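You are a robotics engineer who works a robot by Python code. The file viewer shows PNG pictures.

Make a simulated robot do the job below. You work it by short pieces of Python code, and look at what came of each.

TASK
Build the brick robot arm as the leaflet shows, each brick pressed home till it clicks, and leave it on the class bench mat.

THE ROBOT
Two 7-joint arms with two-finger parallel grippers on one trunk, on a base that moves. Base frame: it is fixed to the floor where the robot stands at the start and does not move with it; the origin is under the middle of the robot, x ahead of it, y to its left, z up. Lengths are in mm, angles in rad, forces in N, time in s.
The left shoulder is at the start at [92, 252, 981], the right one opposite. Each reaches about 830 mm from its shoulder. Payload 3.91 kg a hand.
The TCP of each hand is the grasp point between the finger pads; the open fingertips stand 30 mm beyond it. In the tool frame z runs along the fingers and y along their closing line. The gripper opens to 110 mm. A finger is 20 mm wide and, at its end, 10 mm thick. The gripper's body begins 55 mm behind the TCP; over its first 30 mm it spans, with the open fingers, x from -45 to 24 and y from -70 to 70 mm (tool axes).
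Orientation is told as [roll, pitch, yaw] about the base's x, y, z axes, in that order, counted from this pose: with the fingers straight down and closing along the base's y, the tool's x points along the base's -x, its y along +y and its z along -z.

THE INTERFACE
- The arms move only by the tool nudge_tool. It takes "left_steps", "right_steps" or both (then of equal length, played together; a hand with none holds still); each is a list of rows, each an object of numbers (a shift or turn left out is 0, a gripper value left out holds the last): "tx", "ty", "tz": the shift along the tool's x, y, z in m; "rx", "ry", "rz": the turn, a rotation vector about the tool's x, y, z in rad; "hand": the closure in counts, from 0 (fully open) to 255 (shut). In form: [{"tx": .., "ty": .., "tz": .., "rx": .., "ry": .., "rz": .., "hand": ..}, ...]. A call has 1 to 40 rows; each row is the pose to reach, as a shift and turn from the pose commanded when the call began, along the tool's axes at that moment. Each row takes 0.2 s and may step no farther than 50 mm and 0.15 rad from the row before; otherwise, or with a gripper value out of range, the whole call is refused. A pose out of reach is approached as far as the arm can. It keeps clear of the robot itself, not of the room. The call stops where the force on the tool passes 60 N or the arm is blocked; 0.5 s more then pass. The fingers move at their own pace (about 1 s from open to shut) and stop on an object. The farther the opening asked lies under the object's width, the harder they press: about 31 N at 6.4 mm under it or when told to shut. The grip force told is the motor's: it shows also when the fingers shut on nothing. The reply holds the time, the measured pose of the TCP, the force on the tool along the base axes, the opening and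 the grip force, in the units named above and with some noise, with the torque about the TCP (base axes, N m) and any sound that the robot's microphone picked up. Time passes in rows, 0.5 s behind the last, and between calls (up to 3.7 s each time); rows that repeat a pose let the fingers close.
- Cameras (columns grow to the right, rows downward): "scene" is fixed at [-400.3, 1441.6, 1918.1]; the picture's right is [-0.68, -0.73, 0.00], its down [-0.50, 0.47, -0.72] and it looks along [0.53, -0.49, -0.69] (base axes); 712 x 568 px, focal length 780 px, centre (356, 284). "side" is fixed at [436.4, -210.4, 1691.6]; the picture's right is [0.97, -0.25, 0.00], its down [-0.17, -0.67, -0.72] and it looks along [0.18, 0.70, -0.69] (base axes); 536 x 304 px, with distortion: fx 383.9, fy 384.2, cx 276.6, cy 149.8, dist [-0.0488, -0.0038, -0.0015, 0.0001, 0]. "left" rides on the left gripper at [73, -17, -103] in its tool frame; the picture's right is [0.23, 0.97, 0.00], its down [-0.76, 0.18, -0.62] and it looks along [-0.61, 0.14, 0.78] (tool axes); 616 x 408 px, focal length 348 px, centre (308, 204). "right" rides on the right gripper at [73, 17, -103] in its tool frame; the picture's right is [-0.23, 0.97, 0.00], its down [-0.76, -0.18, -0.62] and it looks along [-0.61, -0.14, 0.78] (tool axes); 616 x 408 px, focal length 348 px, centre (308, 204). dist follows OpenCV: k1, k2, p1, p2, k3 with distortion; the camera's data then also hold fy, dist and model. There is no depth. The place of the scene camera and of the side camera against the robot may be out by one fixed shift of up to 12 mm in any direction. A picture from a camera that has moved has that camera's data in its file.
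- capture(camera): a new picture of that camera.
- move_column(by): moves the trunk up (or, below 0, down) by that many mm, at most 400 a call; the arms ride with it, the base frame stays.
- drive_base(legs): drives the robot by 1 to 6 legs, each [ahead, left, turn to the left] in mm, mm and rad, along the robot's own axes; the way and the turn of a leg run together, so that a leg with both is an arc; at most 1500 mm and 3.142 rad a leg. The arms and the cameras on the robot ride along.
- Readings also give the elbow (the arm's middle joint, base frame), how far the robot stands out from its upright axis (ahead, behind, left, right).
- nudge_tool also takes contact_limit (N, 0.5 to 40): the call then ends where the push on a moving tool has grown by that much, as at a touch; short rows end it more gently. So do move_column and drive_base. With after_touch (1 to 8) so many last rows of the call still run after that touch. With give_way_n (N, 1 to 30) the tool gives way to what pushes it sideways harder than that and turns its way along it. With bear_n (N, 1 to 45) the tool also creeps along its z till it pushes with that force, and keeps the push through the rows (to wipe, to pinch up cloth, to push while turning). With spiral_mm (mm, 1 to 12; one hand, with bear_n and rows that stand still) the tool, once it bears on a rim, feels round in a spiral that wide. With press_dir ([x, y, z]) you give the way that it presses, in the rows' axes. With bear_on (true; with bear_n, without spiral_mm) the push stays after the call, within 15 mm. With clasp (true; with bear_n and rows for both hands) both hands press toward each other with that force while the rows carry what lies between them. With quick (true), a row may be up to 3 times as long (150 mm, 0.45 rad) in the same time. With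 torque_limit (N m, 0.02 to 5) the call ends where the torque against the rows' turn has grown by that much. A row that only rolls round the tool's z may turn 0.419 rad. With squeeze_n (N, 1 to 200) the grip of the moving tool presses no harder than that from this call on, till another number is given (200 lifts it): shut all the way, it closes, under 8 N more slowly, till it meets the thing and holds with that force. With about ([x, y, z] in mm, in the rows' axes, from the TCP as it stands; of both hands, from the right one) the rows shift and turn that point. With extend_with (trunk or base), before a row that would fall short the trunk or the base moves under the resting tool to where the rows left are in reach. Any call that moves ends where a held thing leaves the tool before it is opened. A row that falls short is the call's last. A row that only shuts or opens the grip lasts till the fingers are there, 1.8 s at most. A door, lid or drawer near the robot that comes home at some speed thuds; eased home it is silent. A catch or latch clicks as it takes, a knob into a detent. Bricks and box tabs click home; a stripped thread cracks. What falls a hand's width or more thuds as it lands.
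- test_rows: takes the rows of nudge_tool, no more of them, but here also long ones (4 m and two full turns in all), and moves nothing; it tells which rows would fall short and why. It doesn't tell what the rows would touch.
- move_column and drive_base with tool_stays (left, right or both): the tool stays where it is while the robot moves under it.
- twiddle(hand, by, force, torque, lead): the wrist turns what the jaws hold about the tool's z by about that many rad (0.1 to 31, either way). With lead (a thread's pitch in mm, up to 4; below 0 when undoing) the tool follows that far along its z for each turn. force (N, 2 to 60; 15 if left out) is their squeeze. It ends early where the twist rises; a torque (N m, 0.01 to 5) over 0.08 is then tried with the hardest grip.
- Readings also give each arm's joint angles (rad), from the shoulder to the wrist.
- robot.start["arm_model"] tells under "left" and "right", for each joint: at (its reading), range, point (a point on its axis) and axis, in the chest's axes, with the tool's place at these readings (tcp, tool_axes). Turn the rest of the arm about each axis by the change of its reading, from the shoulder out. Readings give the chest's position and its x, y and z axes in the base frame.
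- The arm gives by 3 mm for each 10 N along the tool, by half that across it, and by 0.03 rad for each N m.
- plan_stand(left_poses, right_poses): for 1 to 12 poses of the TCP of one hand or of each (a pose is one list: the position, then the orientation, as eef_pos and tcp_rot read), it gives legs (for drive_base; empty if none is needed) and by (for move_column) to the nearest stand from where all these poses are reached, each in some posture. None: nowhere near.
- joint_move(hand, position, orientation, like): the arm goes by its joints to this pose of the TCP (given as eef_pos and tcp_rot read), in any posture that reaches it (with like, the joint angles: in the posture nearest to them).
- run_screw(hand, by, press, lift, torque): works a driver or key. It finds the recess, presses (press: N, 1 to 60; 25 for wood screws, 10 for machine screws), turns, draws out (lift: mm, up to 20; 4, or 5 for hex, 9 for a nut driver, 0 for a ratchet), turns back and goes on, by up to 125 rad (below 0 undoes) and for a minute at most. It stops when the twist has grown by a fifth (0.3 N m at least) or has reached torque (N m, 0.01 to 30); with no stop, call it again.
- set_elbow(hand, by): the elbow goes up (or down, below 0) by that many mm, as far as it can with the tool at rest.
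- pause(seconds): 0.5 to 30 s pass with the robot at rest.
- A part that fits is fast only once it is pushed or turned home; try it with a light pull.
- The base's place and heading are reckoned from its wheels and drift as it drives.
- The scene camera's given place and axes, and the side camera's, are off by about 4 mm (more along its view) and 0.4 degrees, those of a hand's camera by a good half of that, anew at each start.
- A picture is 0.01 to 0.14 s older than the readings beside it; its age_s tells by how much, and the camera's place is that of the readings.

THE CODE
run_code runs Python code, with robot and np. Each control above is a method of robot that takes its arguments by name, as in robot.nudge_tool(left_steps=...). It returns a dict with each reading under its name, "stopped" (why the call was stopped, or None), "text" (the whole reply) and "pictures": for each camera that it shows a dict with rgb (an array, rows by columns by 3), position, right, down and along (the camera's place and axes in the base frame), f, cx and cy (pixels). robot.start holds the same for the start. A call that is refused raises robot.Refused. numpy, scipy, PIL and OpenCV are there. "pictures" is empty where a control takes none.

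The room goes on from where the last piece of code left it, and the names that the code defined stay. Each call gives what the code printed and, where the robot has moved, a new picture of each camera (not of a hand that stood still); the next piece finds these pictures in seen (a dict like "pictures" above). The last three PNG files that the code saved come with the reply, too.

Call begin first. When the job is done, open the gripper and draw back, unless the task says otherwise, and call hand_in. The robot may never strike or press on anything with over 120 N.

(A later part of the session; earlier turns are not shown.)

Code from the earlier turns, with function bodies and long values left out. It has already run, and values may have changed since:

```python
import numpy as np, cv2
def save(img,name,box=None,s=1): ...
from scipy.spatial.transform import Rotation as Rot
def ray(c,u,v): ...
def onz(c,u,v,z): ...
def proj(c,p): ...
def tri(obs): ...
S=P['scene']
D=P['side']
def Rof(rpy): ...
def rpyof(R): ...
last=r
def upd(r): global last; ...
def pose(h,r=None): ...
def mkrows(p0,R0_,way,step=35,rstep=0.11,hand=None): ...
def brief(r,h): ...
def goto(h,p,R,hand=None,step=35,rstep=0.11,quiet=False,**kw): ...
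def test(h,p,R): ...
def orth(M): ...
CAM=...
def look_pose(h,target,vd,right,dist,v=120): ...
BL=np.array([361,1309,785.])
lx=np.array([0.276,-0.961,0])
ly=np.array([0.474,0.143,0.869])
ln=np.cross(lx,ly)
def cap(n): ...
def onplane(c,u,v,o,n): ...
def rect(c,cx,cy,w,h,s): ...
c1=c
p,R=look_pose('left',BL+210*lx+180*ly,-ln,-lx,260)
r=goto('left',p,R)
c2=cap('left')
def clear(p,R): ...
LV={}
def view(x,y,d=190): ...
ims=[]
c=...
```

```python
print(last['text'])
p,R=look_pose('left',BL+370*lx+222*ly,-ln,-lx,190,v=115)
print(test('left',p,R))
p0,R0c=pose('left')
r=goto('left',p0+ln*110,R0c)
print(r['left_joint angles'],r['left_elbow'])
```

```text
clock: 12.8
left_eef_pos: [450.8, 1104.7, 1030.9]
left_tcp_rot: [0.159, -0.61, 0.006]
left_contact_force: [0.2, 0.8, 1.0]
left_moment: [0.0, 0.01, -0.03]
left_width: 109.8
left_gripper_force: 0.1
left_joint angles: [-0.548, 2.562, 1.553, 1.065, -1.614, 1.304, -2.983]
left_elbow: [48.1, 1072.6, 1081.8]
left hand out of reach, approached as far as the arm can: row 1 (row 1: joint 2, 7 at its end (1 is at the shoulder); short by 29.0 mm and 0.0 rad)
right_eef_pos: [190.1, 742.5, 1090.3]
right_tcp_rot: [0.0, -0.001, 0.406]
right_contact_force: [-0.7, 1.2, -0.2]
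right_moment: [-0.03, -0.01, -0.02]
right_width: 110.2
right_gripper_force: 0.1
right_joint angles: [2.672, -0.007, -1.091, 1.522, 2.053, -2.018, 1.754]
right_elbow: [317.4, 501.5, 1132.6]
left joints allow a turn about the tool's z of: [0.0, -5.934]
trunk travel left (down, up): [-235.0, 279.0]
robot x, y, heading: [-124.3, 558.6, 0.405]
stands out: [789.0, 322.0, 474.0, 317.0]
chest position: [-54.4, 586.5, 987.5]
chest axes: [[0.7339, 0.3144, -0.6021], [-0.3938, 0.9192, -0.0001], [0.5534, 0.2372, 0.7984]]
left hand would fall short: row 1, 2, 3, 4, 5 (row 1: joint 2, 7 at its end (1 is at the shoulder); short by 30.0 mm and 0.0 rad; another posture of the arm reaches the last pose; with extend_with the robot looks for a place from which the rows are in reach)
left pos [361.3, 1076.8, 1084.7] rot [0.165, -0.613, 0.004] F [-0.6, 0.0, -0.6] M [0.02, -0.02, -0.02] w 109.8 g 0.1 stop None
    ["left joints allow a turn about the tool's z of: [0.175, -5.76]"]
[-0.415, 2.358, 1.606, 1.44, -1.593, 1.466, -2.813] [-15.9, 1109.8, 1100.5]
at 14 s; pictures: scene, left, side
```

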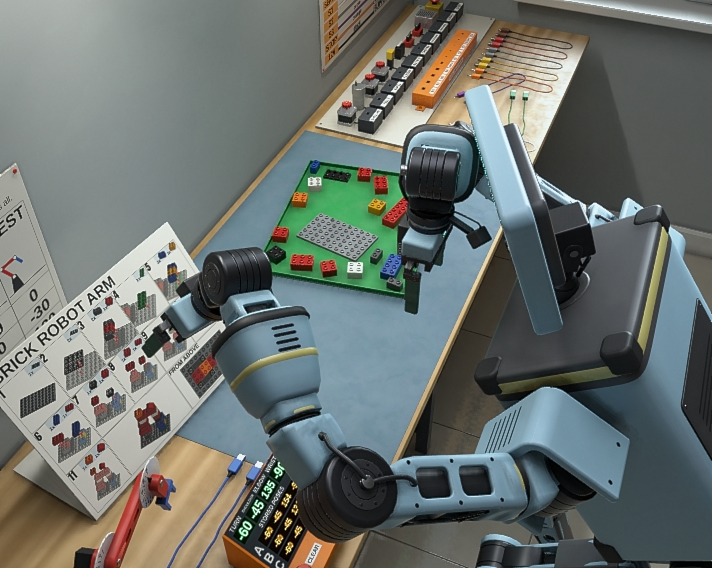

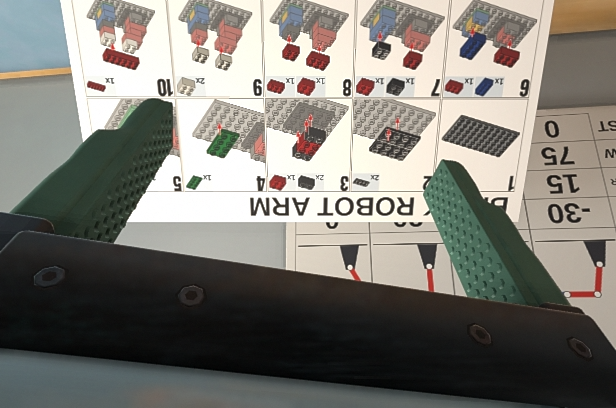

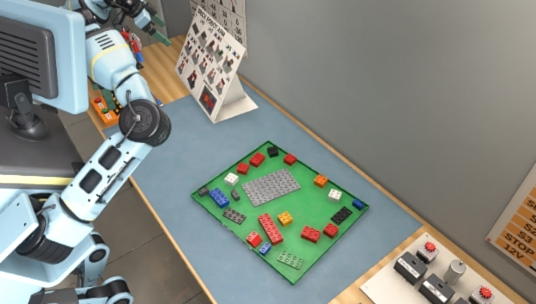

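```python
AM=robot.start['arm_model']
def fk(h,q,chest=None,pts=False):
    m=AM[h]; R=np.eye(3); t=np.zeros(3); out=[]
    for i in range(7):
        a=np.array(m['axis'][i]); a=a/np.linalg.norm(a); pt=np.array(m['point'][i])
        out.append(R@pt+t)
        Ri=Rot.from_rotvec(a*(q[i]-m['at'][i])).as_matrix()
        t=t+R@(pt-Ri@pt); R=R@Ri
    p=R@np.array(m['tcp'])+t; Rt=R@orth(np.array(m['tool_axes']).T)
    cp,cR=chest or (np.array(last['chest position']),orth(np.array(last['chest axes']).T))
    if pts: return cp+cR@p,cR@Rt,[cp+cR@o for o in out]
    return cp+cR@p,cR@Rt
for h in('left','right'):
    p,R=fk(h,last[h+'_joint angles']);print(p,rpyof(R),last[h+'_eef_pos'],last[h+'_tcp_rot'])
def lp(x,y,d,roll):
    rt=Rot.from_rotvec(-ln*roll).apply(-lx)
    return look_pose('left',BL+x*lx+y*ly,-ln,rt,d,v=115)
for roll in(-0.6,-1.2,-1.6):
  for x,y in[(370,222),(370,60),(210,60),(50,140)]:
    p,R=lp(x,y,190,roll);print(roll,x,y,p,rpyof(R),test('left',p,R)[:200])
```

```text
[ 360.25 1077.86 1085.3 ] [ 0.16 -0.62  0.01] [361.3, 1076.8, 1084.7] [0.165, -0.613, 0.004]
[ 188.93  742.82 1089.95] [-0.  -0.   0.4] [189.9, 742.3, 1090.6] [0.0, -0.001, 0.406]
-0.6 370 222 [ 520.05  986.53 1029.06] [-0.47 -0.58  0.66] left hand would fall short: row 4, 5, 6 (row 4: joint 2 at its end (1 is at the shoulder); short by 23.0 mm and 0.07 rad; another posture of the arm reaches the last pose; with extend_with the robot l
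-0.6 370 60 [443.27 963.36 888.28] [-0.47 -0.58  0.66] every row is in reach
-0.6 210 60 [ 399.11 1117.12  888.28] [-0.47 -0.58  0.66] every row is in reach
-0.6 50 140 [ 392.87 1282.32  957.8 ] [-0.47 -0.58  0.66] left hand would fall short: row 6, 7 (row 6: joint 7 at its end (1 is at the shoulder); short by 12.0 mm and 0.035 rad; another posture of the arm reaches the last pose; with extend_with the robot loo
-1.2 370 222 [ 511.66  994.17 1018.6 ] [-0.92 -0.27  1.16] left hand would fall short: row 11 (row 11: joint 2 at its end (1 is at the shoulder); short by 10.0 mm and 0.052 rad; another posture of the arm reaches the last pose; with extend_with the robot look
-1.2 370 60 [434.87 971.01 877.82] [-0.92 -0.27  1.16] every row is in reach
-1.2 210 60 [ 390.71 1124.77  877.82] [-0.92 -0.27  1.16] every row is in reach
-1.2 50 140 [ 384.47 1289.97  947.34] [-0.92 -0.27  1.16] every row is in reach
-1.6 370 222 [ 506.29  994.53 1009.72] [-1.11  0.02  1.39] every row is in reach
-1.6 370 60 [429.5  971.36 868.94] [-1.11  0.02  1.39] every row is in reach
-1.6 210 60 [ 385.34 1125.12  868.94] [-1.11  0.02  1.39] every row is in reach
-1.6 50 140 [ 379.1  1290.32  938.46] [-1.11  0.02  1.39] every row is in reach
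at 14 s; pictures: scene, side
```

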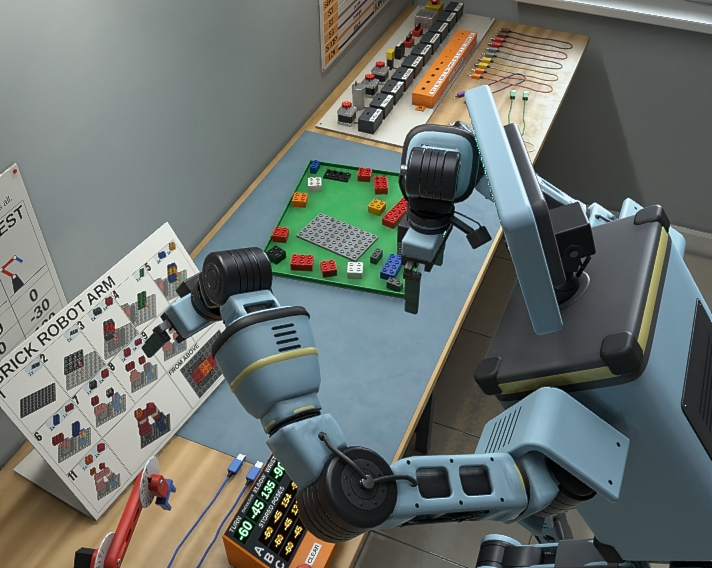

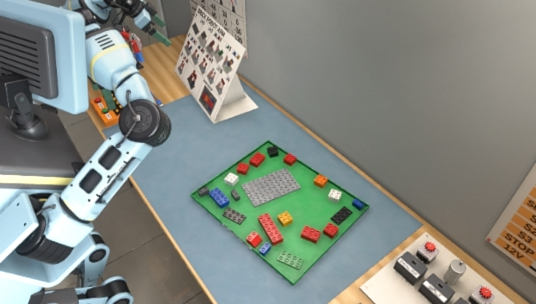

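```python
print('model gripper',tri([(S,168,492),(D,139,58)]),'top',tri([(S,152,475),(D,133,40)]))
print('teach box',onz(S,275,452,830),onz(S,355,500,800))
def view(x,y,d=190,roll=-1.45):
    p,R=lp(x,y,d,roll)
    assert clear(p,R)>22,clear(p,R)
    t=test('left',p,R)
    if 'every row' not in t: print(x,y,t); return None
    r=goto('left',p,R,quiet=True); 
    print(x,y,round(clear(p,R)),np.array(r['left_eef_pos'])-p,r['stopped'],r['left_elbow'])
    cs=[cap('left') for i in range(3)]
    c=dict(cs[-1]); c['rgb']=np.mean([k['rgb'] for k in cs],0).astype(np.uint8)
    LV[(x,y)]=c; return c
view(260,222,300)
ims=[]
for x,y in ((290,222),(370,222),(370,140),(290,140)):
    c=view(x,y)
    if c is not None: ims.append(rect(c,x,y+3,100,100,7.5))
save(np.hstack(ims[:2]),'a.png');save(np.hstack(ims[2:]),'b.png')
```

```text
model gripper (array([ 237.21, 1222.58,  915.74]), [1.7, 1.7]) top (array([ 230.58, 1239.29,  985.82]), [1.8, 1.8])
teach box [ 232.71 1032.87  830.  ] [ 90.7  984.91 800.  ]
260 222 138 [-0.68  0.6   0.23] None [-60.0, 1142.9, 1041.9]
290 222 28 [-2.13 -1.25  1.28] None [23.9, 1115.0, 1025.1]
370 222 28 [ 2.89  0.03 -0.92] None [54.4, 1091.0, 1042.1]
370 140 28 [-1.24 -0.74  2.24] None [17.6, 1118.9, 1014.4]
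290 140 28 [-0.76  1.98 -0.56] None [-19.2, 1133.7, 1004.6]
at 22 s; pictures: scene, left, side, a.png, b.png
```

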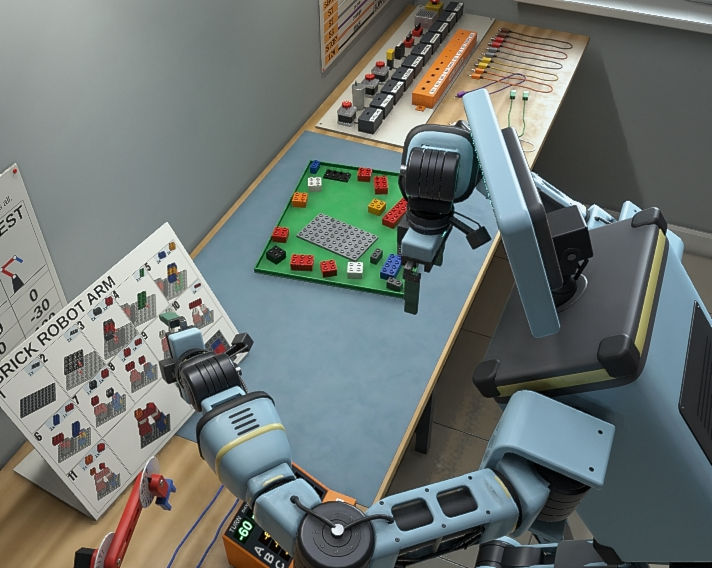

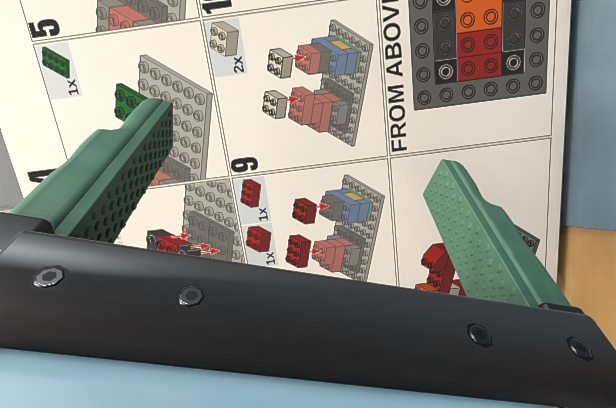

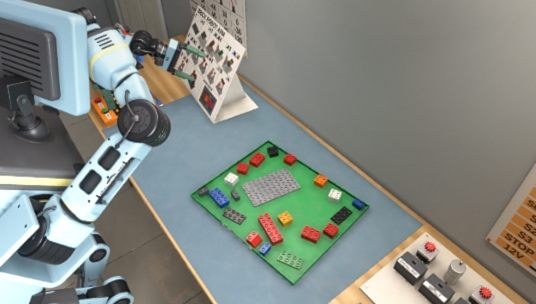

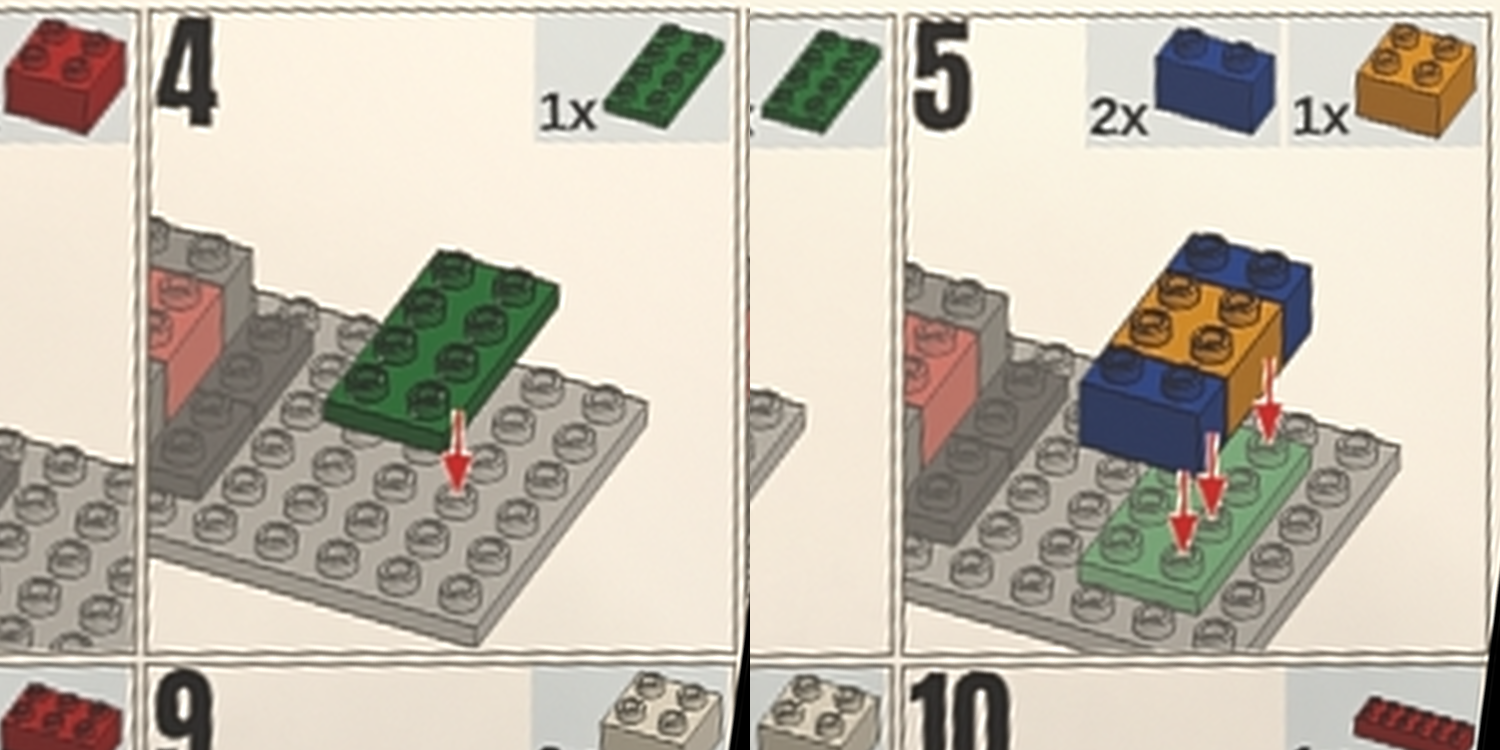

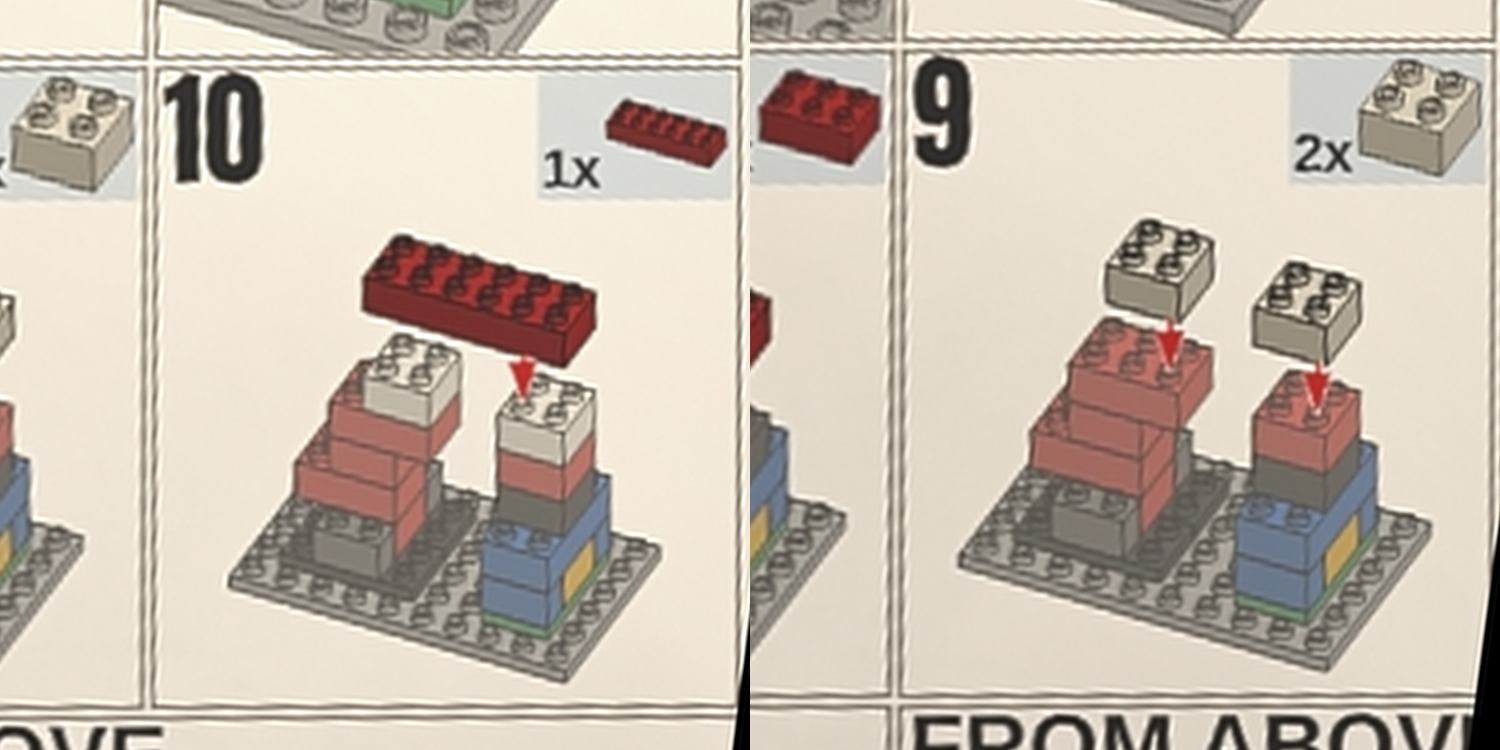

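```python
c=view(330,88,195); a=rect(c,330,55,170,100,7); save(a,'a.png')
p,R,pts=fk('left',last['left_joint angles'],pts=True); print(np.array(pts))
save(np.hstack([rect(c2,90,145,170,90,5)]),'b.png')
save(np.hstack([rect(LV[(290,140)],210,143,90,90,8),rect(LV[(210,222)],130,150,90,90,8)]),'c.png')
```

```text
330 88 33 [ 1.62 -3.05 -0.15] None [-28.4, 1140.5, 990.9]
[[-109.51  761.43  966.6 ]
 [-137.08  825.78  966.6 ]
 [-112.71  922.28  974.42]
 [ -26.7  1140.04  992.73]
 [  75.43 1128.56  994.4 ]
 [ 267.19 1045.76  992.95]
 [ 314.02 1035.99  965.95]]
at 23 s; pictures: scene, left, side, a.png, b.png, c.png
```

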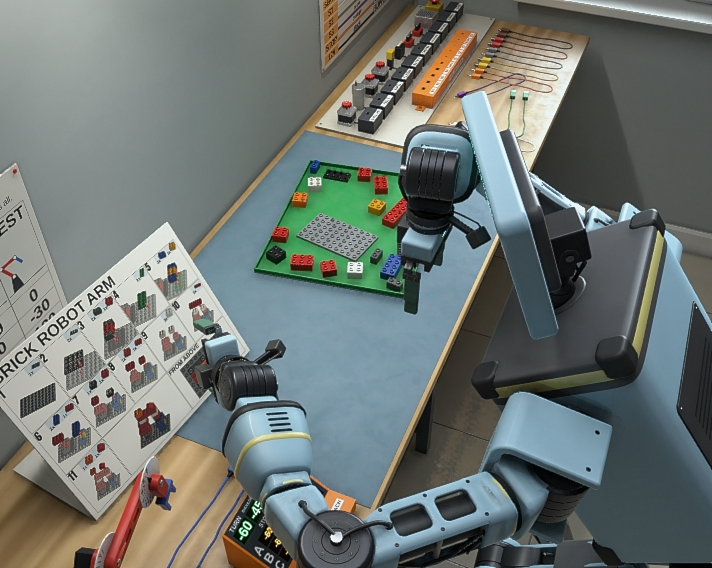

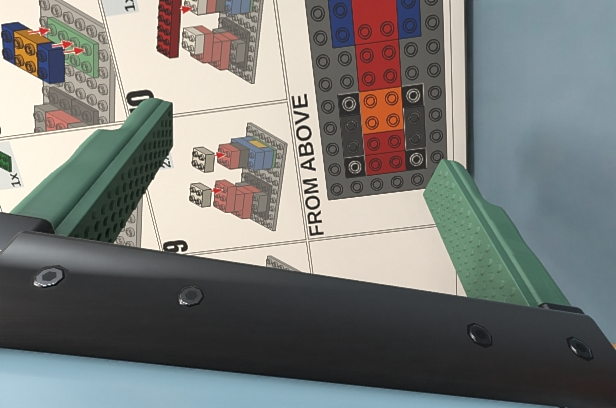

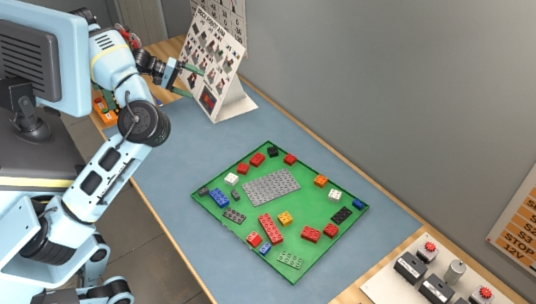

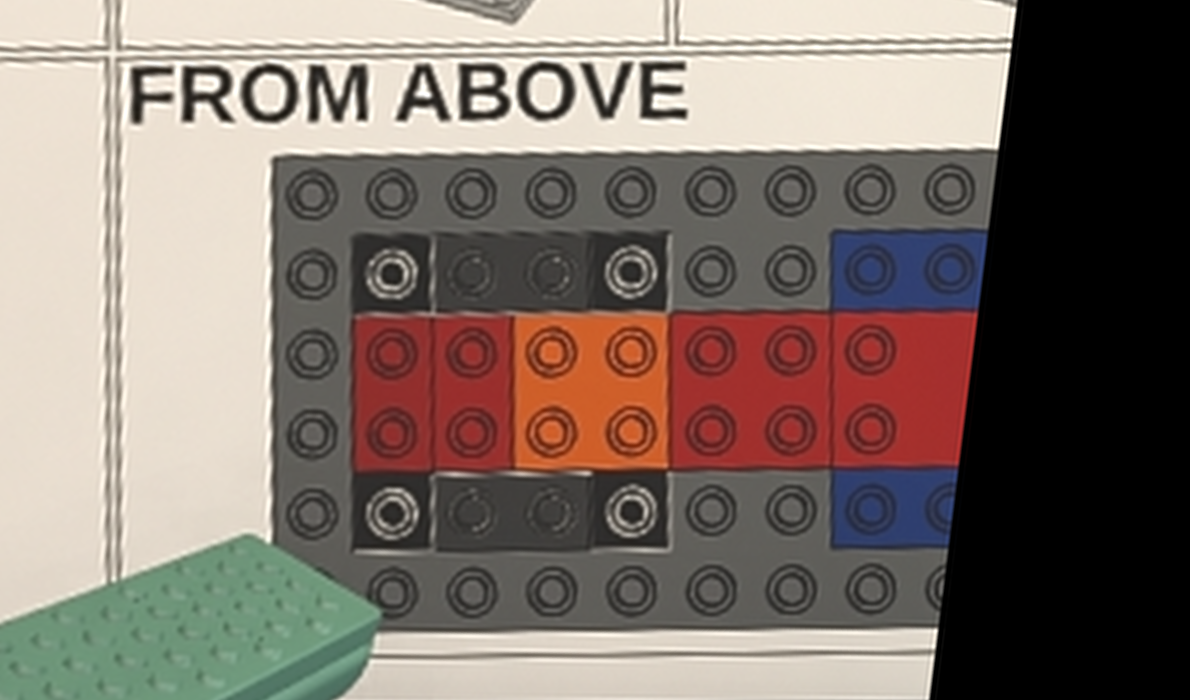

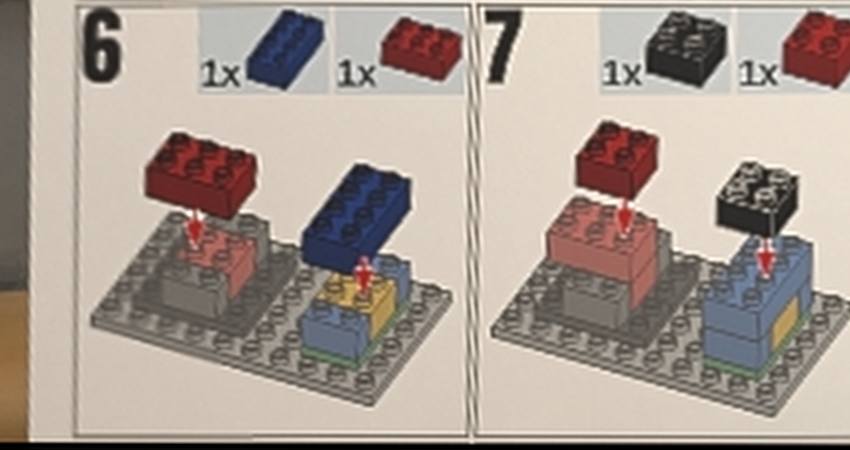

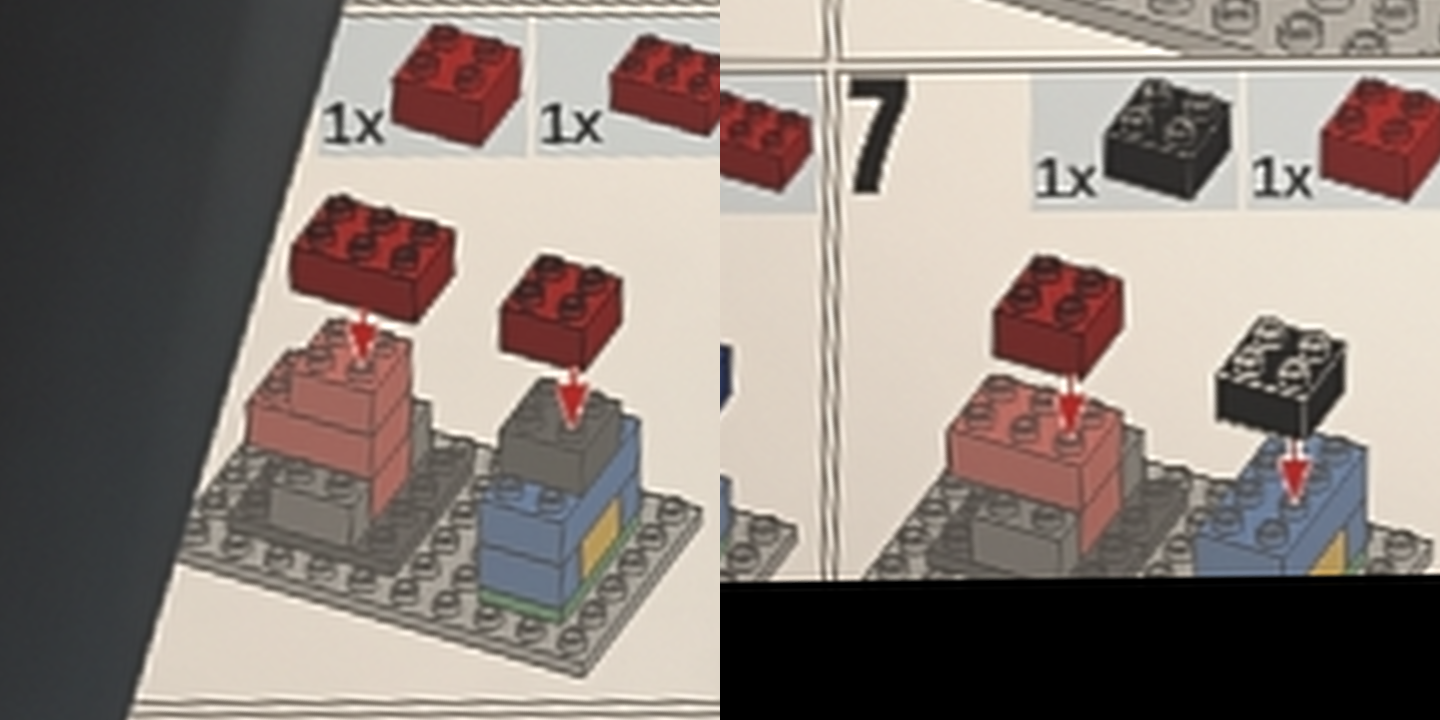

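```python
p0,R0c=pose('left'); goto('left',p0+ln*90+np.array([0,0,30]),R0c,quiet=True)
vd=Rot.from_rotvec([0,0,0.35]).apply(-ln)
rt=Rot.from_rotvec(vd*-0.5).apply(Rot.from_rotvec([0,0,0.35]).apply(-lx))
p,R=look_pose('left',BL+130*lx+70*ly,vd,rt,300,v=115)
print(p,rpyof(R),clear(p,R),test('left',p,R))
print('cam',p+R@CAM['left'][0],'wrist',p-R[:,2]*190)
```

```text
[ 308.84 1121.1   952.6 ] [-0.37 -0.61  0.91] 127.78638546536692 every row is in reach
cam [ 219.38 1040.58  994.33] wrist [ 192.5  1082.54 1097.78]
at 24 s; pictures: scene, left, side
```

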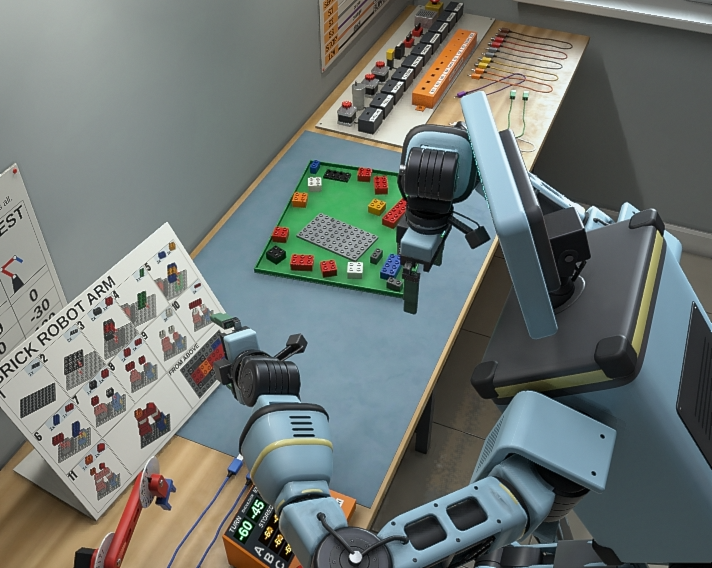

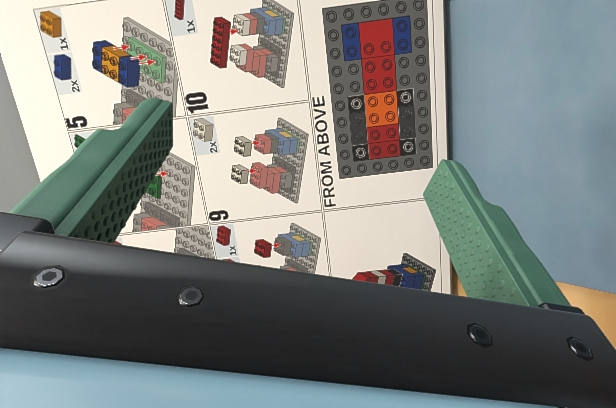

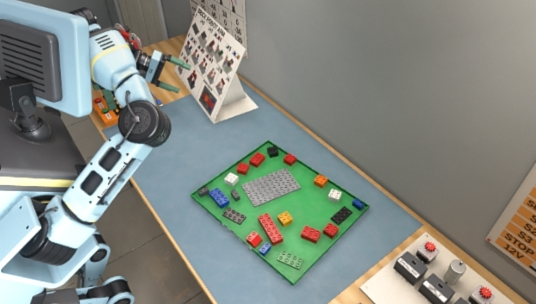

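```python
p,R=look_pose('left',BL+170*lx+80*ly,vd,rt,290,v=115)
r=goto('left',p,R)
c=cap('left'); save(rect(c,130,55,260,110,5.5),'a.png')
```

```text
left pos [331.7, 1087.3, 955.3] rot [-0.363, -0.613, 0.909] F [-0.4, -1.4, -0.3] M [0.04, -0.01, 0.06] w 109.8 g 0.0 stop None
    ["left joints allow a turn about the tool's z of: [1.047, -4.887]", 'the right forearm leant on something, up to 5 N', 'stops so far: 1']
at 26 s; pictures: scene, left, side, a.png
```

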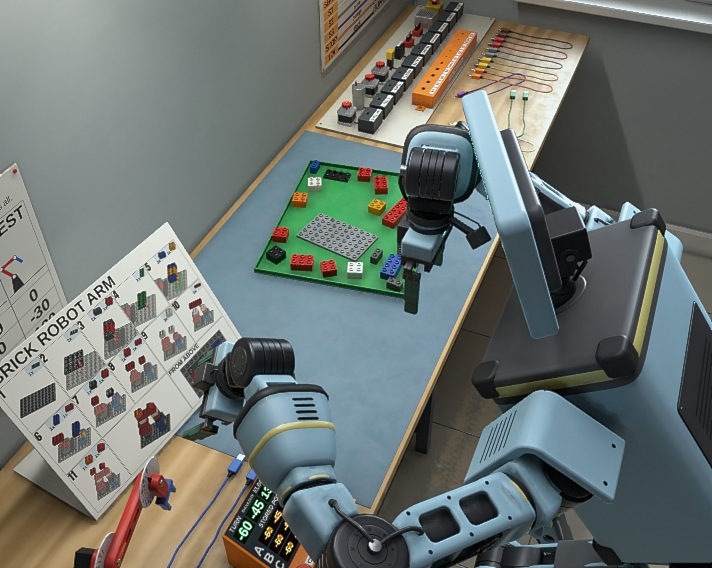

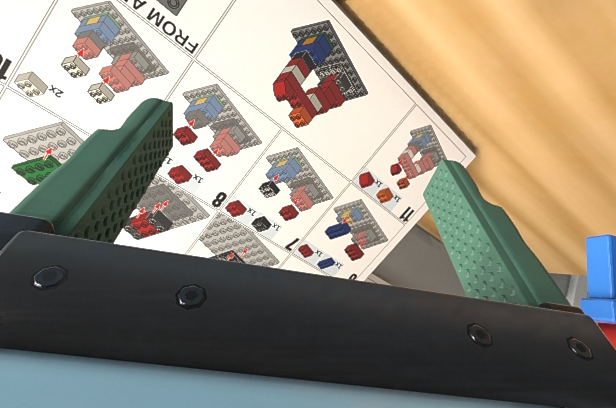

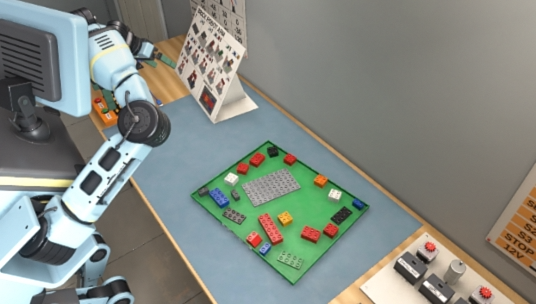

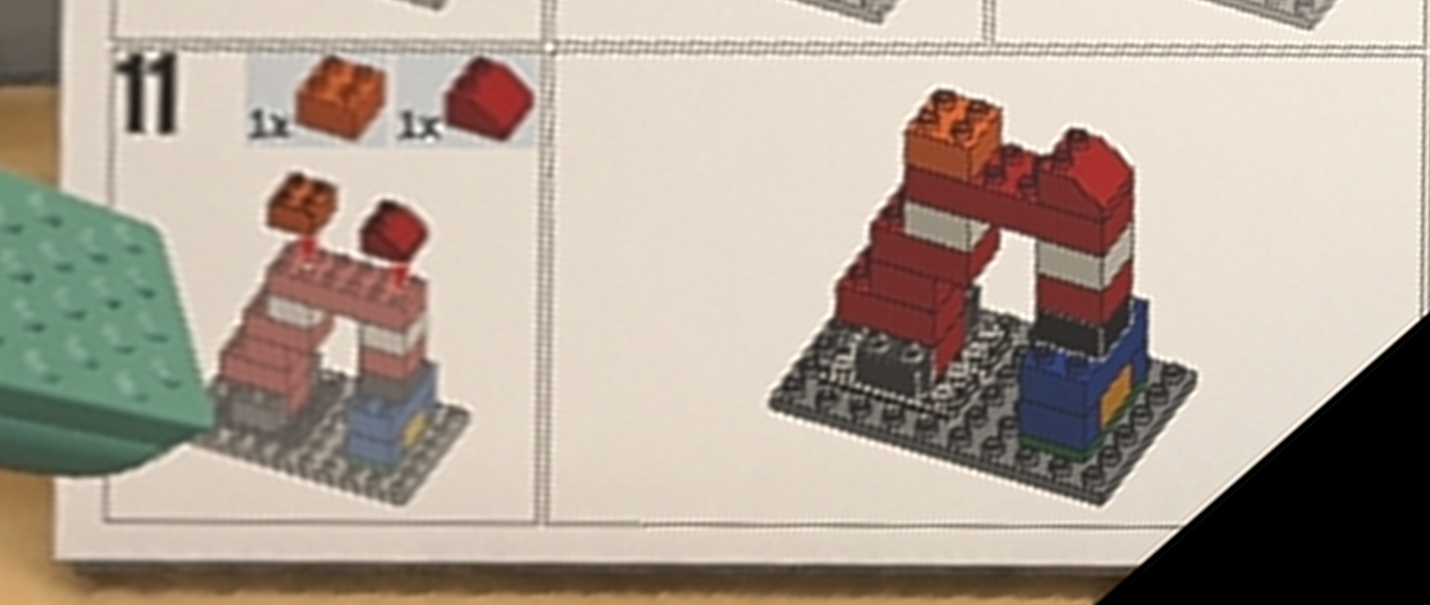

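```python
print(last['text'])
U=np.array([np.cos(.42),np.sin(.42),0]);V=np.array([-np.sin(.42),np.cos(.42),0]);Z=np.array([0,0,1.])
p0,Rr=pose('right')
p=p0+U*90-V*130-Z*30
print(test('right',p,Rr))
r=goto('right',p,Rr,step=20)
p0,Rl=pose('left')
r=goto('left',p0-V*90+Z*90-U*40,Rl)
```

```text
clock: 26.0
left_eef_pos: [331.7, 1087.3, 955.3]
left_tcp_rot: [-0.363, -0.613, 0.909]
left_contact_force: [-0.4, -1.4, -0.3]
left_moment: [0.04, -0.01, 0.06]
left_width: 109.8
left_gripper_force: 0.0
left_joint angles: [-0.445, 2.129, 1.368, 1.829, -1.765, 1.187, -1.878]
left_elbow: [-76.4, 1142.5, 1053.9]
right_eef_pos: [189.9, 742.3, 1090.5]
right_tcp_rot: [0.0, -0.001, 0.406]
right_contact_force: [0.0, 0.9, 1.1]
right_moment: [-0.01, -0.01, -0.01]
right_width: 110.2
right_gripper_force: 0.1
right_joint angles: [2.712, -0.005, -1.1, 1.501, 2.077, -2.016, 1.742]
right_elbow: [313.9, 500.8, 1134.8]
left joints allow a turn about the tool's z of: [1.047, -4.887]
the right forearm leant on something, up to 5 N
trunk travel left (down, up): [-225.0, 289.0]
robot x, y, heading: [-124.3, 558.6, 0.405]
stands out: [672.0, 323.0, 591.0, 317.0]
chest position: [-53.0, 586.8, 979.0]
chest axes: [[0.7291, 0.3123, -0.609], [-0.3938, 0.9192, -0.0001], [0.5598, 0.2399, 0.7932]]
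stops so far: 1
every row is in reach
right pos [325.0, 660.3, 1060.5] rot [0.002, -0.002, 0.406] F [0.6, 0.8, -0.2] M [-0.01, -0.01, 0.02] w 110.2 g 0.1 stop None
    ["right joints allow a turn about the tool's z of: [1.745, -4.363]", 'stops so far: 1']
left pos [328.3, 989.0, 1045.9] rot [-0.36, -0.612, 0.911] F [-0.1, 0.3, 0.2] M [-0.01, 0.0, 0.02] w 109.8 g 0.0 stop None
    ["left joints allow a turn about the tool's z of: [1.222, -4.712]", 'stops so far: 1']
at 29 s; pictures: scene, right, left, side
```

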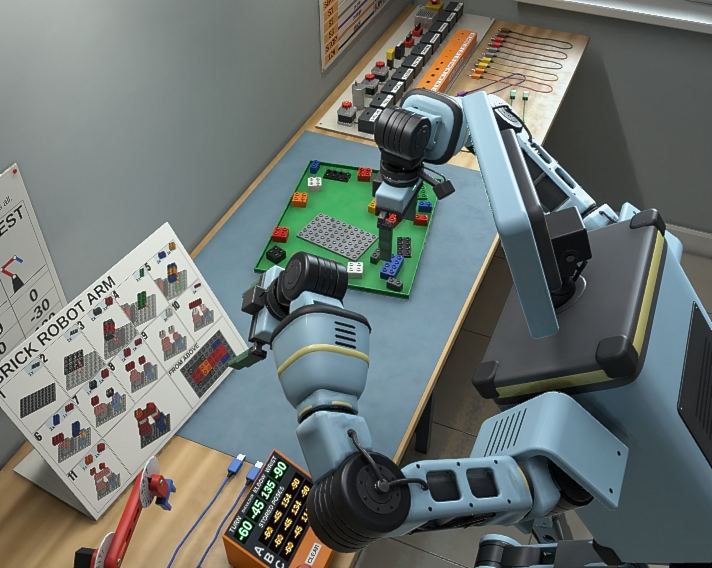

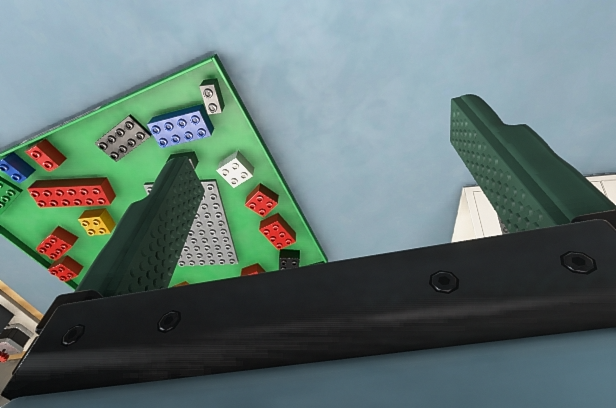

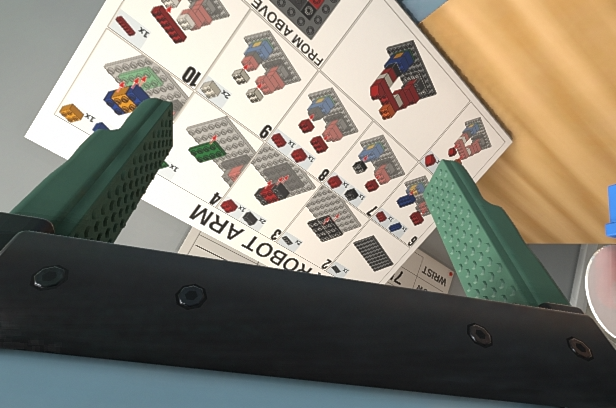

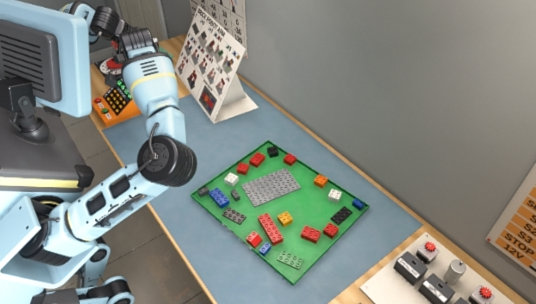

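```python
for u,v in[(566,365),(600,370),(700,380)]:
    print(onplane(S,u,v,np.array([0,150,0.]),np.array([0,1.,0])))
def uv(p): return np.array([p@U,p@V,p[2]])
def W(u,v,z): return U*u+V*v+Z*z
B0=dict(blue1a=(375,120,803),blackPa=(487,175,790),red2a=(624,158,803),red3a=(704,207,803),green=(897,250,790),white_a=(373,205,803),orange=(299,284,803),yellow=(685,320,803),red6=(792,352,803),blue1b=(927,320,803),slope=(904,385,803),red2b=(203,457,803),blackPb=(820,530,790),black2=(181,557,803),red3b=(312,595,803),red2c=(442,625,803),white_b=(577,633,803),grey1a=(682,566,803),blue4=(762,620,803),grey1b=(775,706,803),base=(487,478,790))
for k,(a,b,z) in B0.items():
    B0[k]=onz(S,240+a/5,140+b/5,z); print(k,B0[k],uv(B0[k]))
```

```text
[189.27 150.   381.14]
[100.51 150.   438.19]
[-117.22  150.    593.22]
blue1a [839.73 421.4  803.  ] [938.58  42.37 803.  ]
blackPa [781.18 399.93 790.  ] [876.37  46.64 790.  ]
red2a [732.35 353.56 803.  ] [812.87  24.21 803.  ]
red3a [676.84 353.2  803.  ] [762.04  46.52 803.  ]
green [601.25 297.12 790.  ] [670.15  26.13 790.  ]
white_a [786.81 468.49 803.  ] [909.46 106.95 803.  ]
orange [763.23 534.83 803.  ] [914.98 177.14 803.  ]
yellow [619.67 421.51 803.  ] [737.69 132.19 803.  ]
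red6 [568.87 402.22 803.  ] [683.44 135.3  803.  ]
blue1b [542.88 339.34 803.  ] [634.07  88.48 803.  ]
slope [516.97 382.16 803.  ] [627.87 138.15 803.  ]
red2b [695.24 647.96 803.  ] [899.03 308.15 803.  ]
blackPb [482.53 471.24 790.  ] [632.75 233.53 790.  ]
black2 [649.04 697.7  803.  ] [877.13 372.41 803.  ]
red3b [591.33 672.19 803.  ] [814.03 372.65 803.  ]
red2c [538.91 644.17 803.  ] [754.74 368.43 803.  ]
white_b [495.99 605.65 803.  ] [699.84 350.76 803.  ]
grey1a [496.45 543.08 803.  ] [674.74 293.45 803.  ]
blue4 [448.18 542.43 803.  ] [630.41 312.54 803.  ]
grey1b [406.72 576.24 803.  ] [606.34 360.31 803.  ]
base [609.54 554.89 790.  ] [782.83 258.12 790.  ]
at 29 s; pictures: none, as the robot has not moved
```

```python
def Rd(yaw): return Rof([0,0,yaw])
p=W(113+380,561+330,1060); R=Rd(0.42+1.2)
print(test('left',p,R))
r=goto('left',p,R)
r=upd(robot.move_column(by=50)); print(r['text'])
```

```text
every row is in reach
left pos [88.2, 1018.1, 1061.0] rot [-0.005, 0.003, 1.611] F [0.6, 0.4, 0.2] M [0.0, 0.0, 0.0] w 109.8 g 0.0 stop None
    ["left joints allow a turn about the tool's z of: [1.92, -4.538]", 'stops so far: 1']
clock: 33.0
left_eef_pos: [87.9, 1017.1, 1109.3]
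left_tcp_rot: [-0.001, 0.004, 1.614]
left_contact_force: [0.3, 0.0, -0.6]
left_moment: [0.01, 0.0, 0.03]
left_width: 109.8
left_gripper_force: 0.0
left_joint angles: [0.445, 2.164, 0.745, 1.915, -0.817, 1.792, -1.222]
left_elbow: [-197.7, 1085.6, 1210.9]
right_eef_pos: [325.4, 660.7, 1110.7]
right_tcp_rot: [-0.001, -0.001, 0.406]
right_contact_force: [-0.1, 0.3, 0.3]
right_moment: [0.0, -0.02, 0.02]
right_width: 110.2
right_gripper_force: 0.0
right_joint angles: [2.611, 0.36, -1.253, 1.564, 2.011, -2.011, 1.37]
right_elbow: [351.4, 388.4, 1155.1]
trunk travel left (down, up): [-275.0, 239.0]
robot x, y, heading: [-124.3, 558.6, 0.405]
stands out: [499.0, 319.0, 597.0, 415.0]
chest position: [-61.4, 583.1, 1026.3]
chest axes: [[0.7534, 0.3227, -0.5729], [-0.3938, 0.9192, -0.0001], [0.5266, 0.2257, 0.8196]]
stops so far: 1
at 33 s; pictures: scene, right, left, side
```

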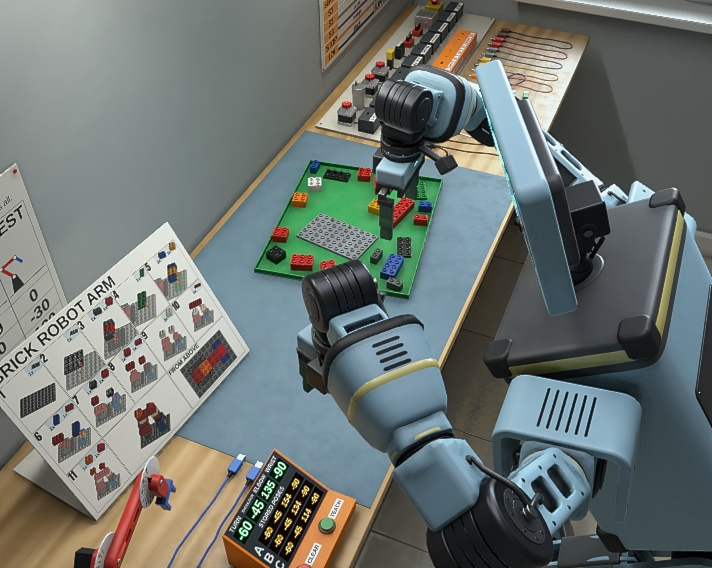

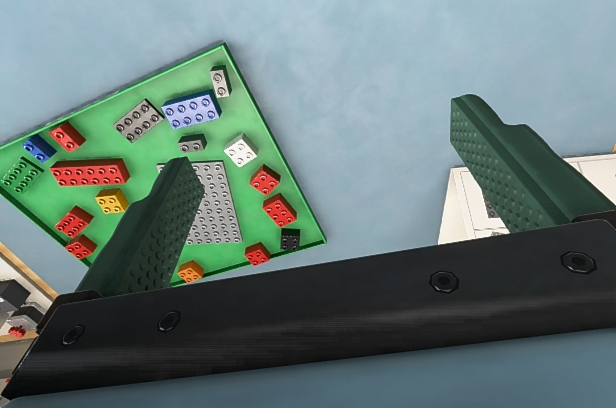

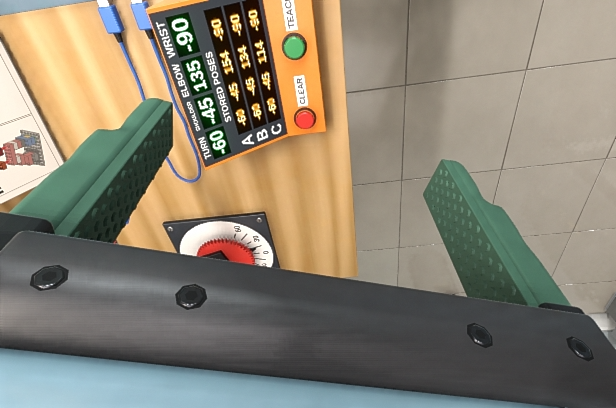

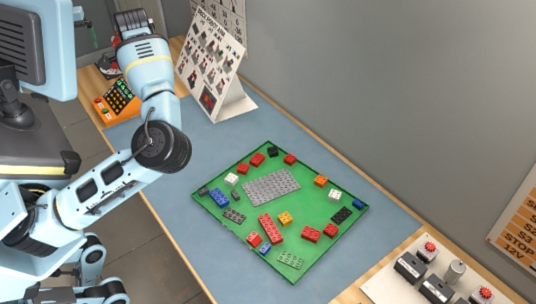

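```python
r=upd(robot.drive_base(legs=[[115,-120,0.015]])); print(r['text'])
x,y,hd=r['robot x, y, heading'];print(uv(np.array([x,y,0])))
```

```text
clock: 35.0
left_eef_pos: [237.2, 956.9, 1108.3]
left_tcp_rot: [-0.003, 0.006, 1.63]
left_contact_force: [-0.8, -0.1, -0.5]
left_moment: [0.0, -0.02, 0.0]
left_width: 109.8
left_gripper_force: 0.1
left_joint angles: [0.443, 2.164, 0.747, 1.915, -0.817, 1.792, -1.222]
left_elbow: [-52.4, 1019.9, 1210.2]
right_eef_pos: [478.6, 605.8, 1110.3]
right_tcp_rot: [0.001, -0.001, 0.425]
right_contact_force: [-0.2, 0.9, -0.1]
right_moment: [0.01, 0.02, 0.01]
right_width: 110.2
right_gripper_force: 0.1
right_joint angles: [2.611, 0.358, -1.251, 1.564, 2.012, -2.011, 1.37]
right_elbow: [513.0, 331.9, 1156.2]
trunk travel left (down, up): [-274.0, 240.0]
robot x, y, heading: [30.1, 489.7, 0.427]
stands out: [499.0, 319.0, 597.0, 415.0]
chest position: [93.6, 521.4, 1027.6]
chest axes: [[0.7477, 0.3358, -0.5729], [-0.4095, 0.9123, 0.0002], [0.5227, 0.2344, 0.8196]]
stops so far: 1
[227.16 434.87   0.  ]
at 35 s; pictures: scene, right, left, side
```

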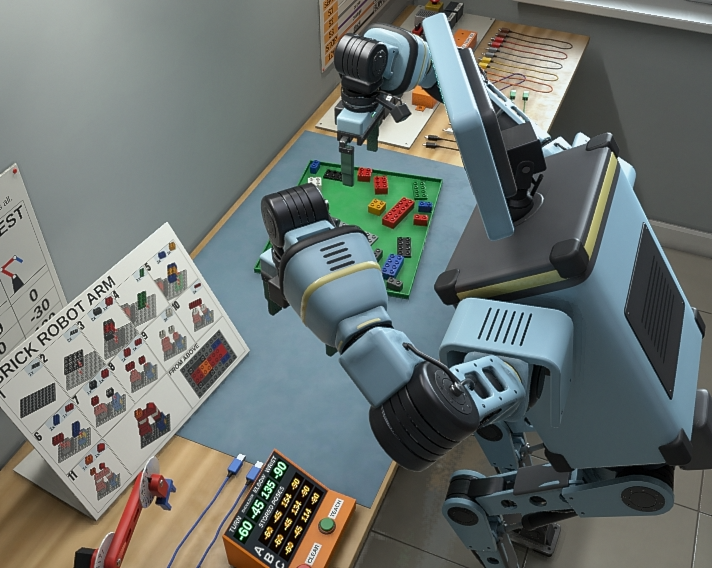

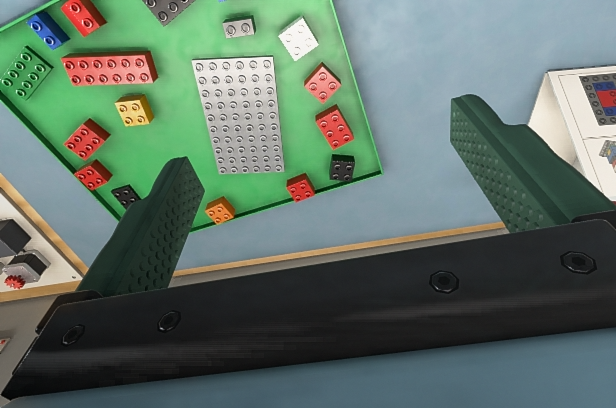

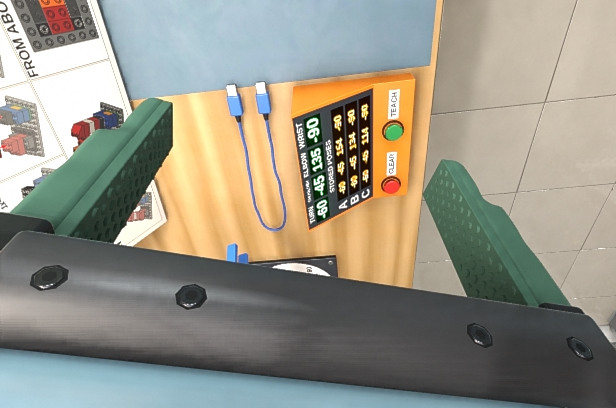

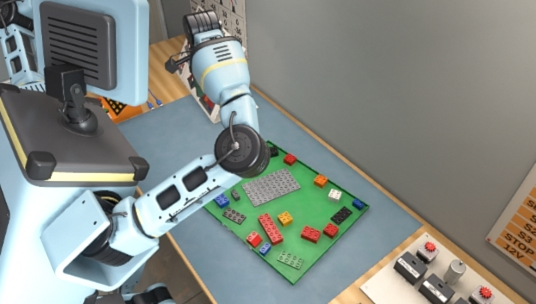

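```python
p=np.array([610,555,900.]);R=Rd(0.25)
print(test('right',p,R))
r=goto('right',p,R); print(r['right_joint angles'],r['right_elbow'])
ps=[];cs=[]
for i in range(6):
    r=upd(robot.pause(seconds=0.5)); ps.append(r['right_eef_pos']+[1000*a for a in r['right_tcp_rot']])
    rr=robot.capture(camera='right'); c=rr['pictures']['right']; cs.append(np.r_[c['position'],1000*c['along']])
print(np.array(ps));print(np.array(cs)); print(rr['text'],rr.keys())
save(c['rgb'],'a.png',(100,0,520,270),3.5)
```

```text
every row is in reach
right pos [608.7, 556.3, 899.6] rot [0.001, 0.003, 0.248] F [0.0, -0.5, 0.0] M [0.0, 0.0, 0.01] w 110.2 g 0.1 stop None
    ["right joints allow a turn about the tool's z of: [1.745, -4.189]", 'stops so far: 1']
[2.344, 0.632, -1.58, 1.646, 1.714, -1.648, 1.192] [538.9, 255.0, 1060.2]
[[608.7 556.4 899.8   1.    2.  248. ]
 [608.7 556.4 899.9   1.    2.  248. ]
 [608.7 556.4 899.9   1.    2.  248. ]
 [608.7 556.4 899.8   1.    2.  248. ]
 [608.7 556.4 899.8   1.    2.  248. ]
 [608.7 556.4 899.8   1.    2.  248. ]]
[[ 532.6  555.  1003.1  620.2   13.7 -784.3]
 [ 532.6  555.  1003.2  620.2   13.8 -784.3]
 [ 532.6  555.  1003.2  620.2   13.7 -784.4]
 [ 532.6  555.  1003.1  620.2   13.7 -784.4]
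 [ 532.6  555.  1003.1  620.2   13.7 -784.4]
 [ 532.6  555.  1003.1  620.2   13.7 -784.4]]
taken dict_keys(['stopped', 'text', 'taken', 'pictures'])
at 40 s; pictures: scene, right, side, a.png
```

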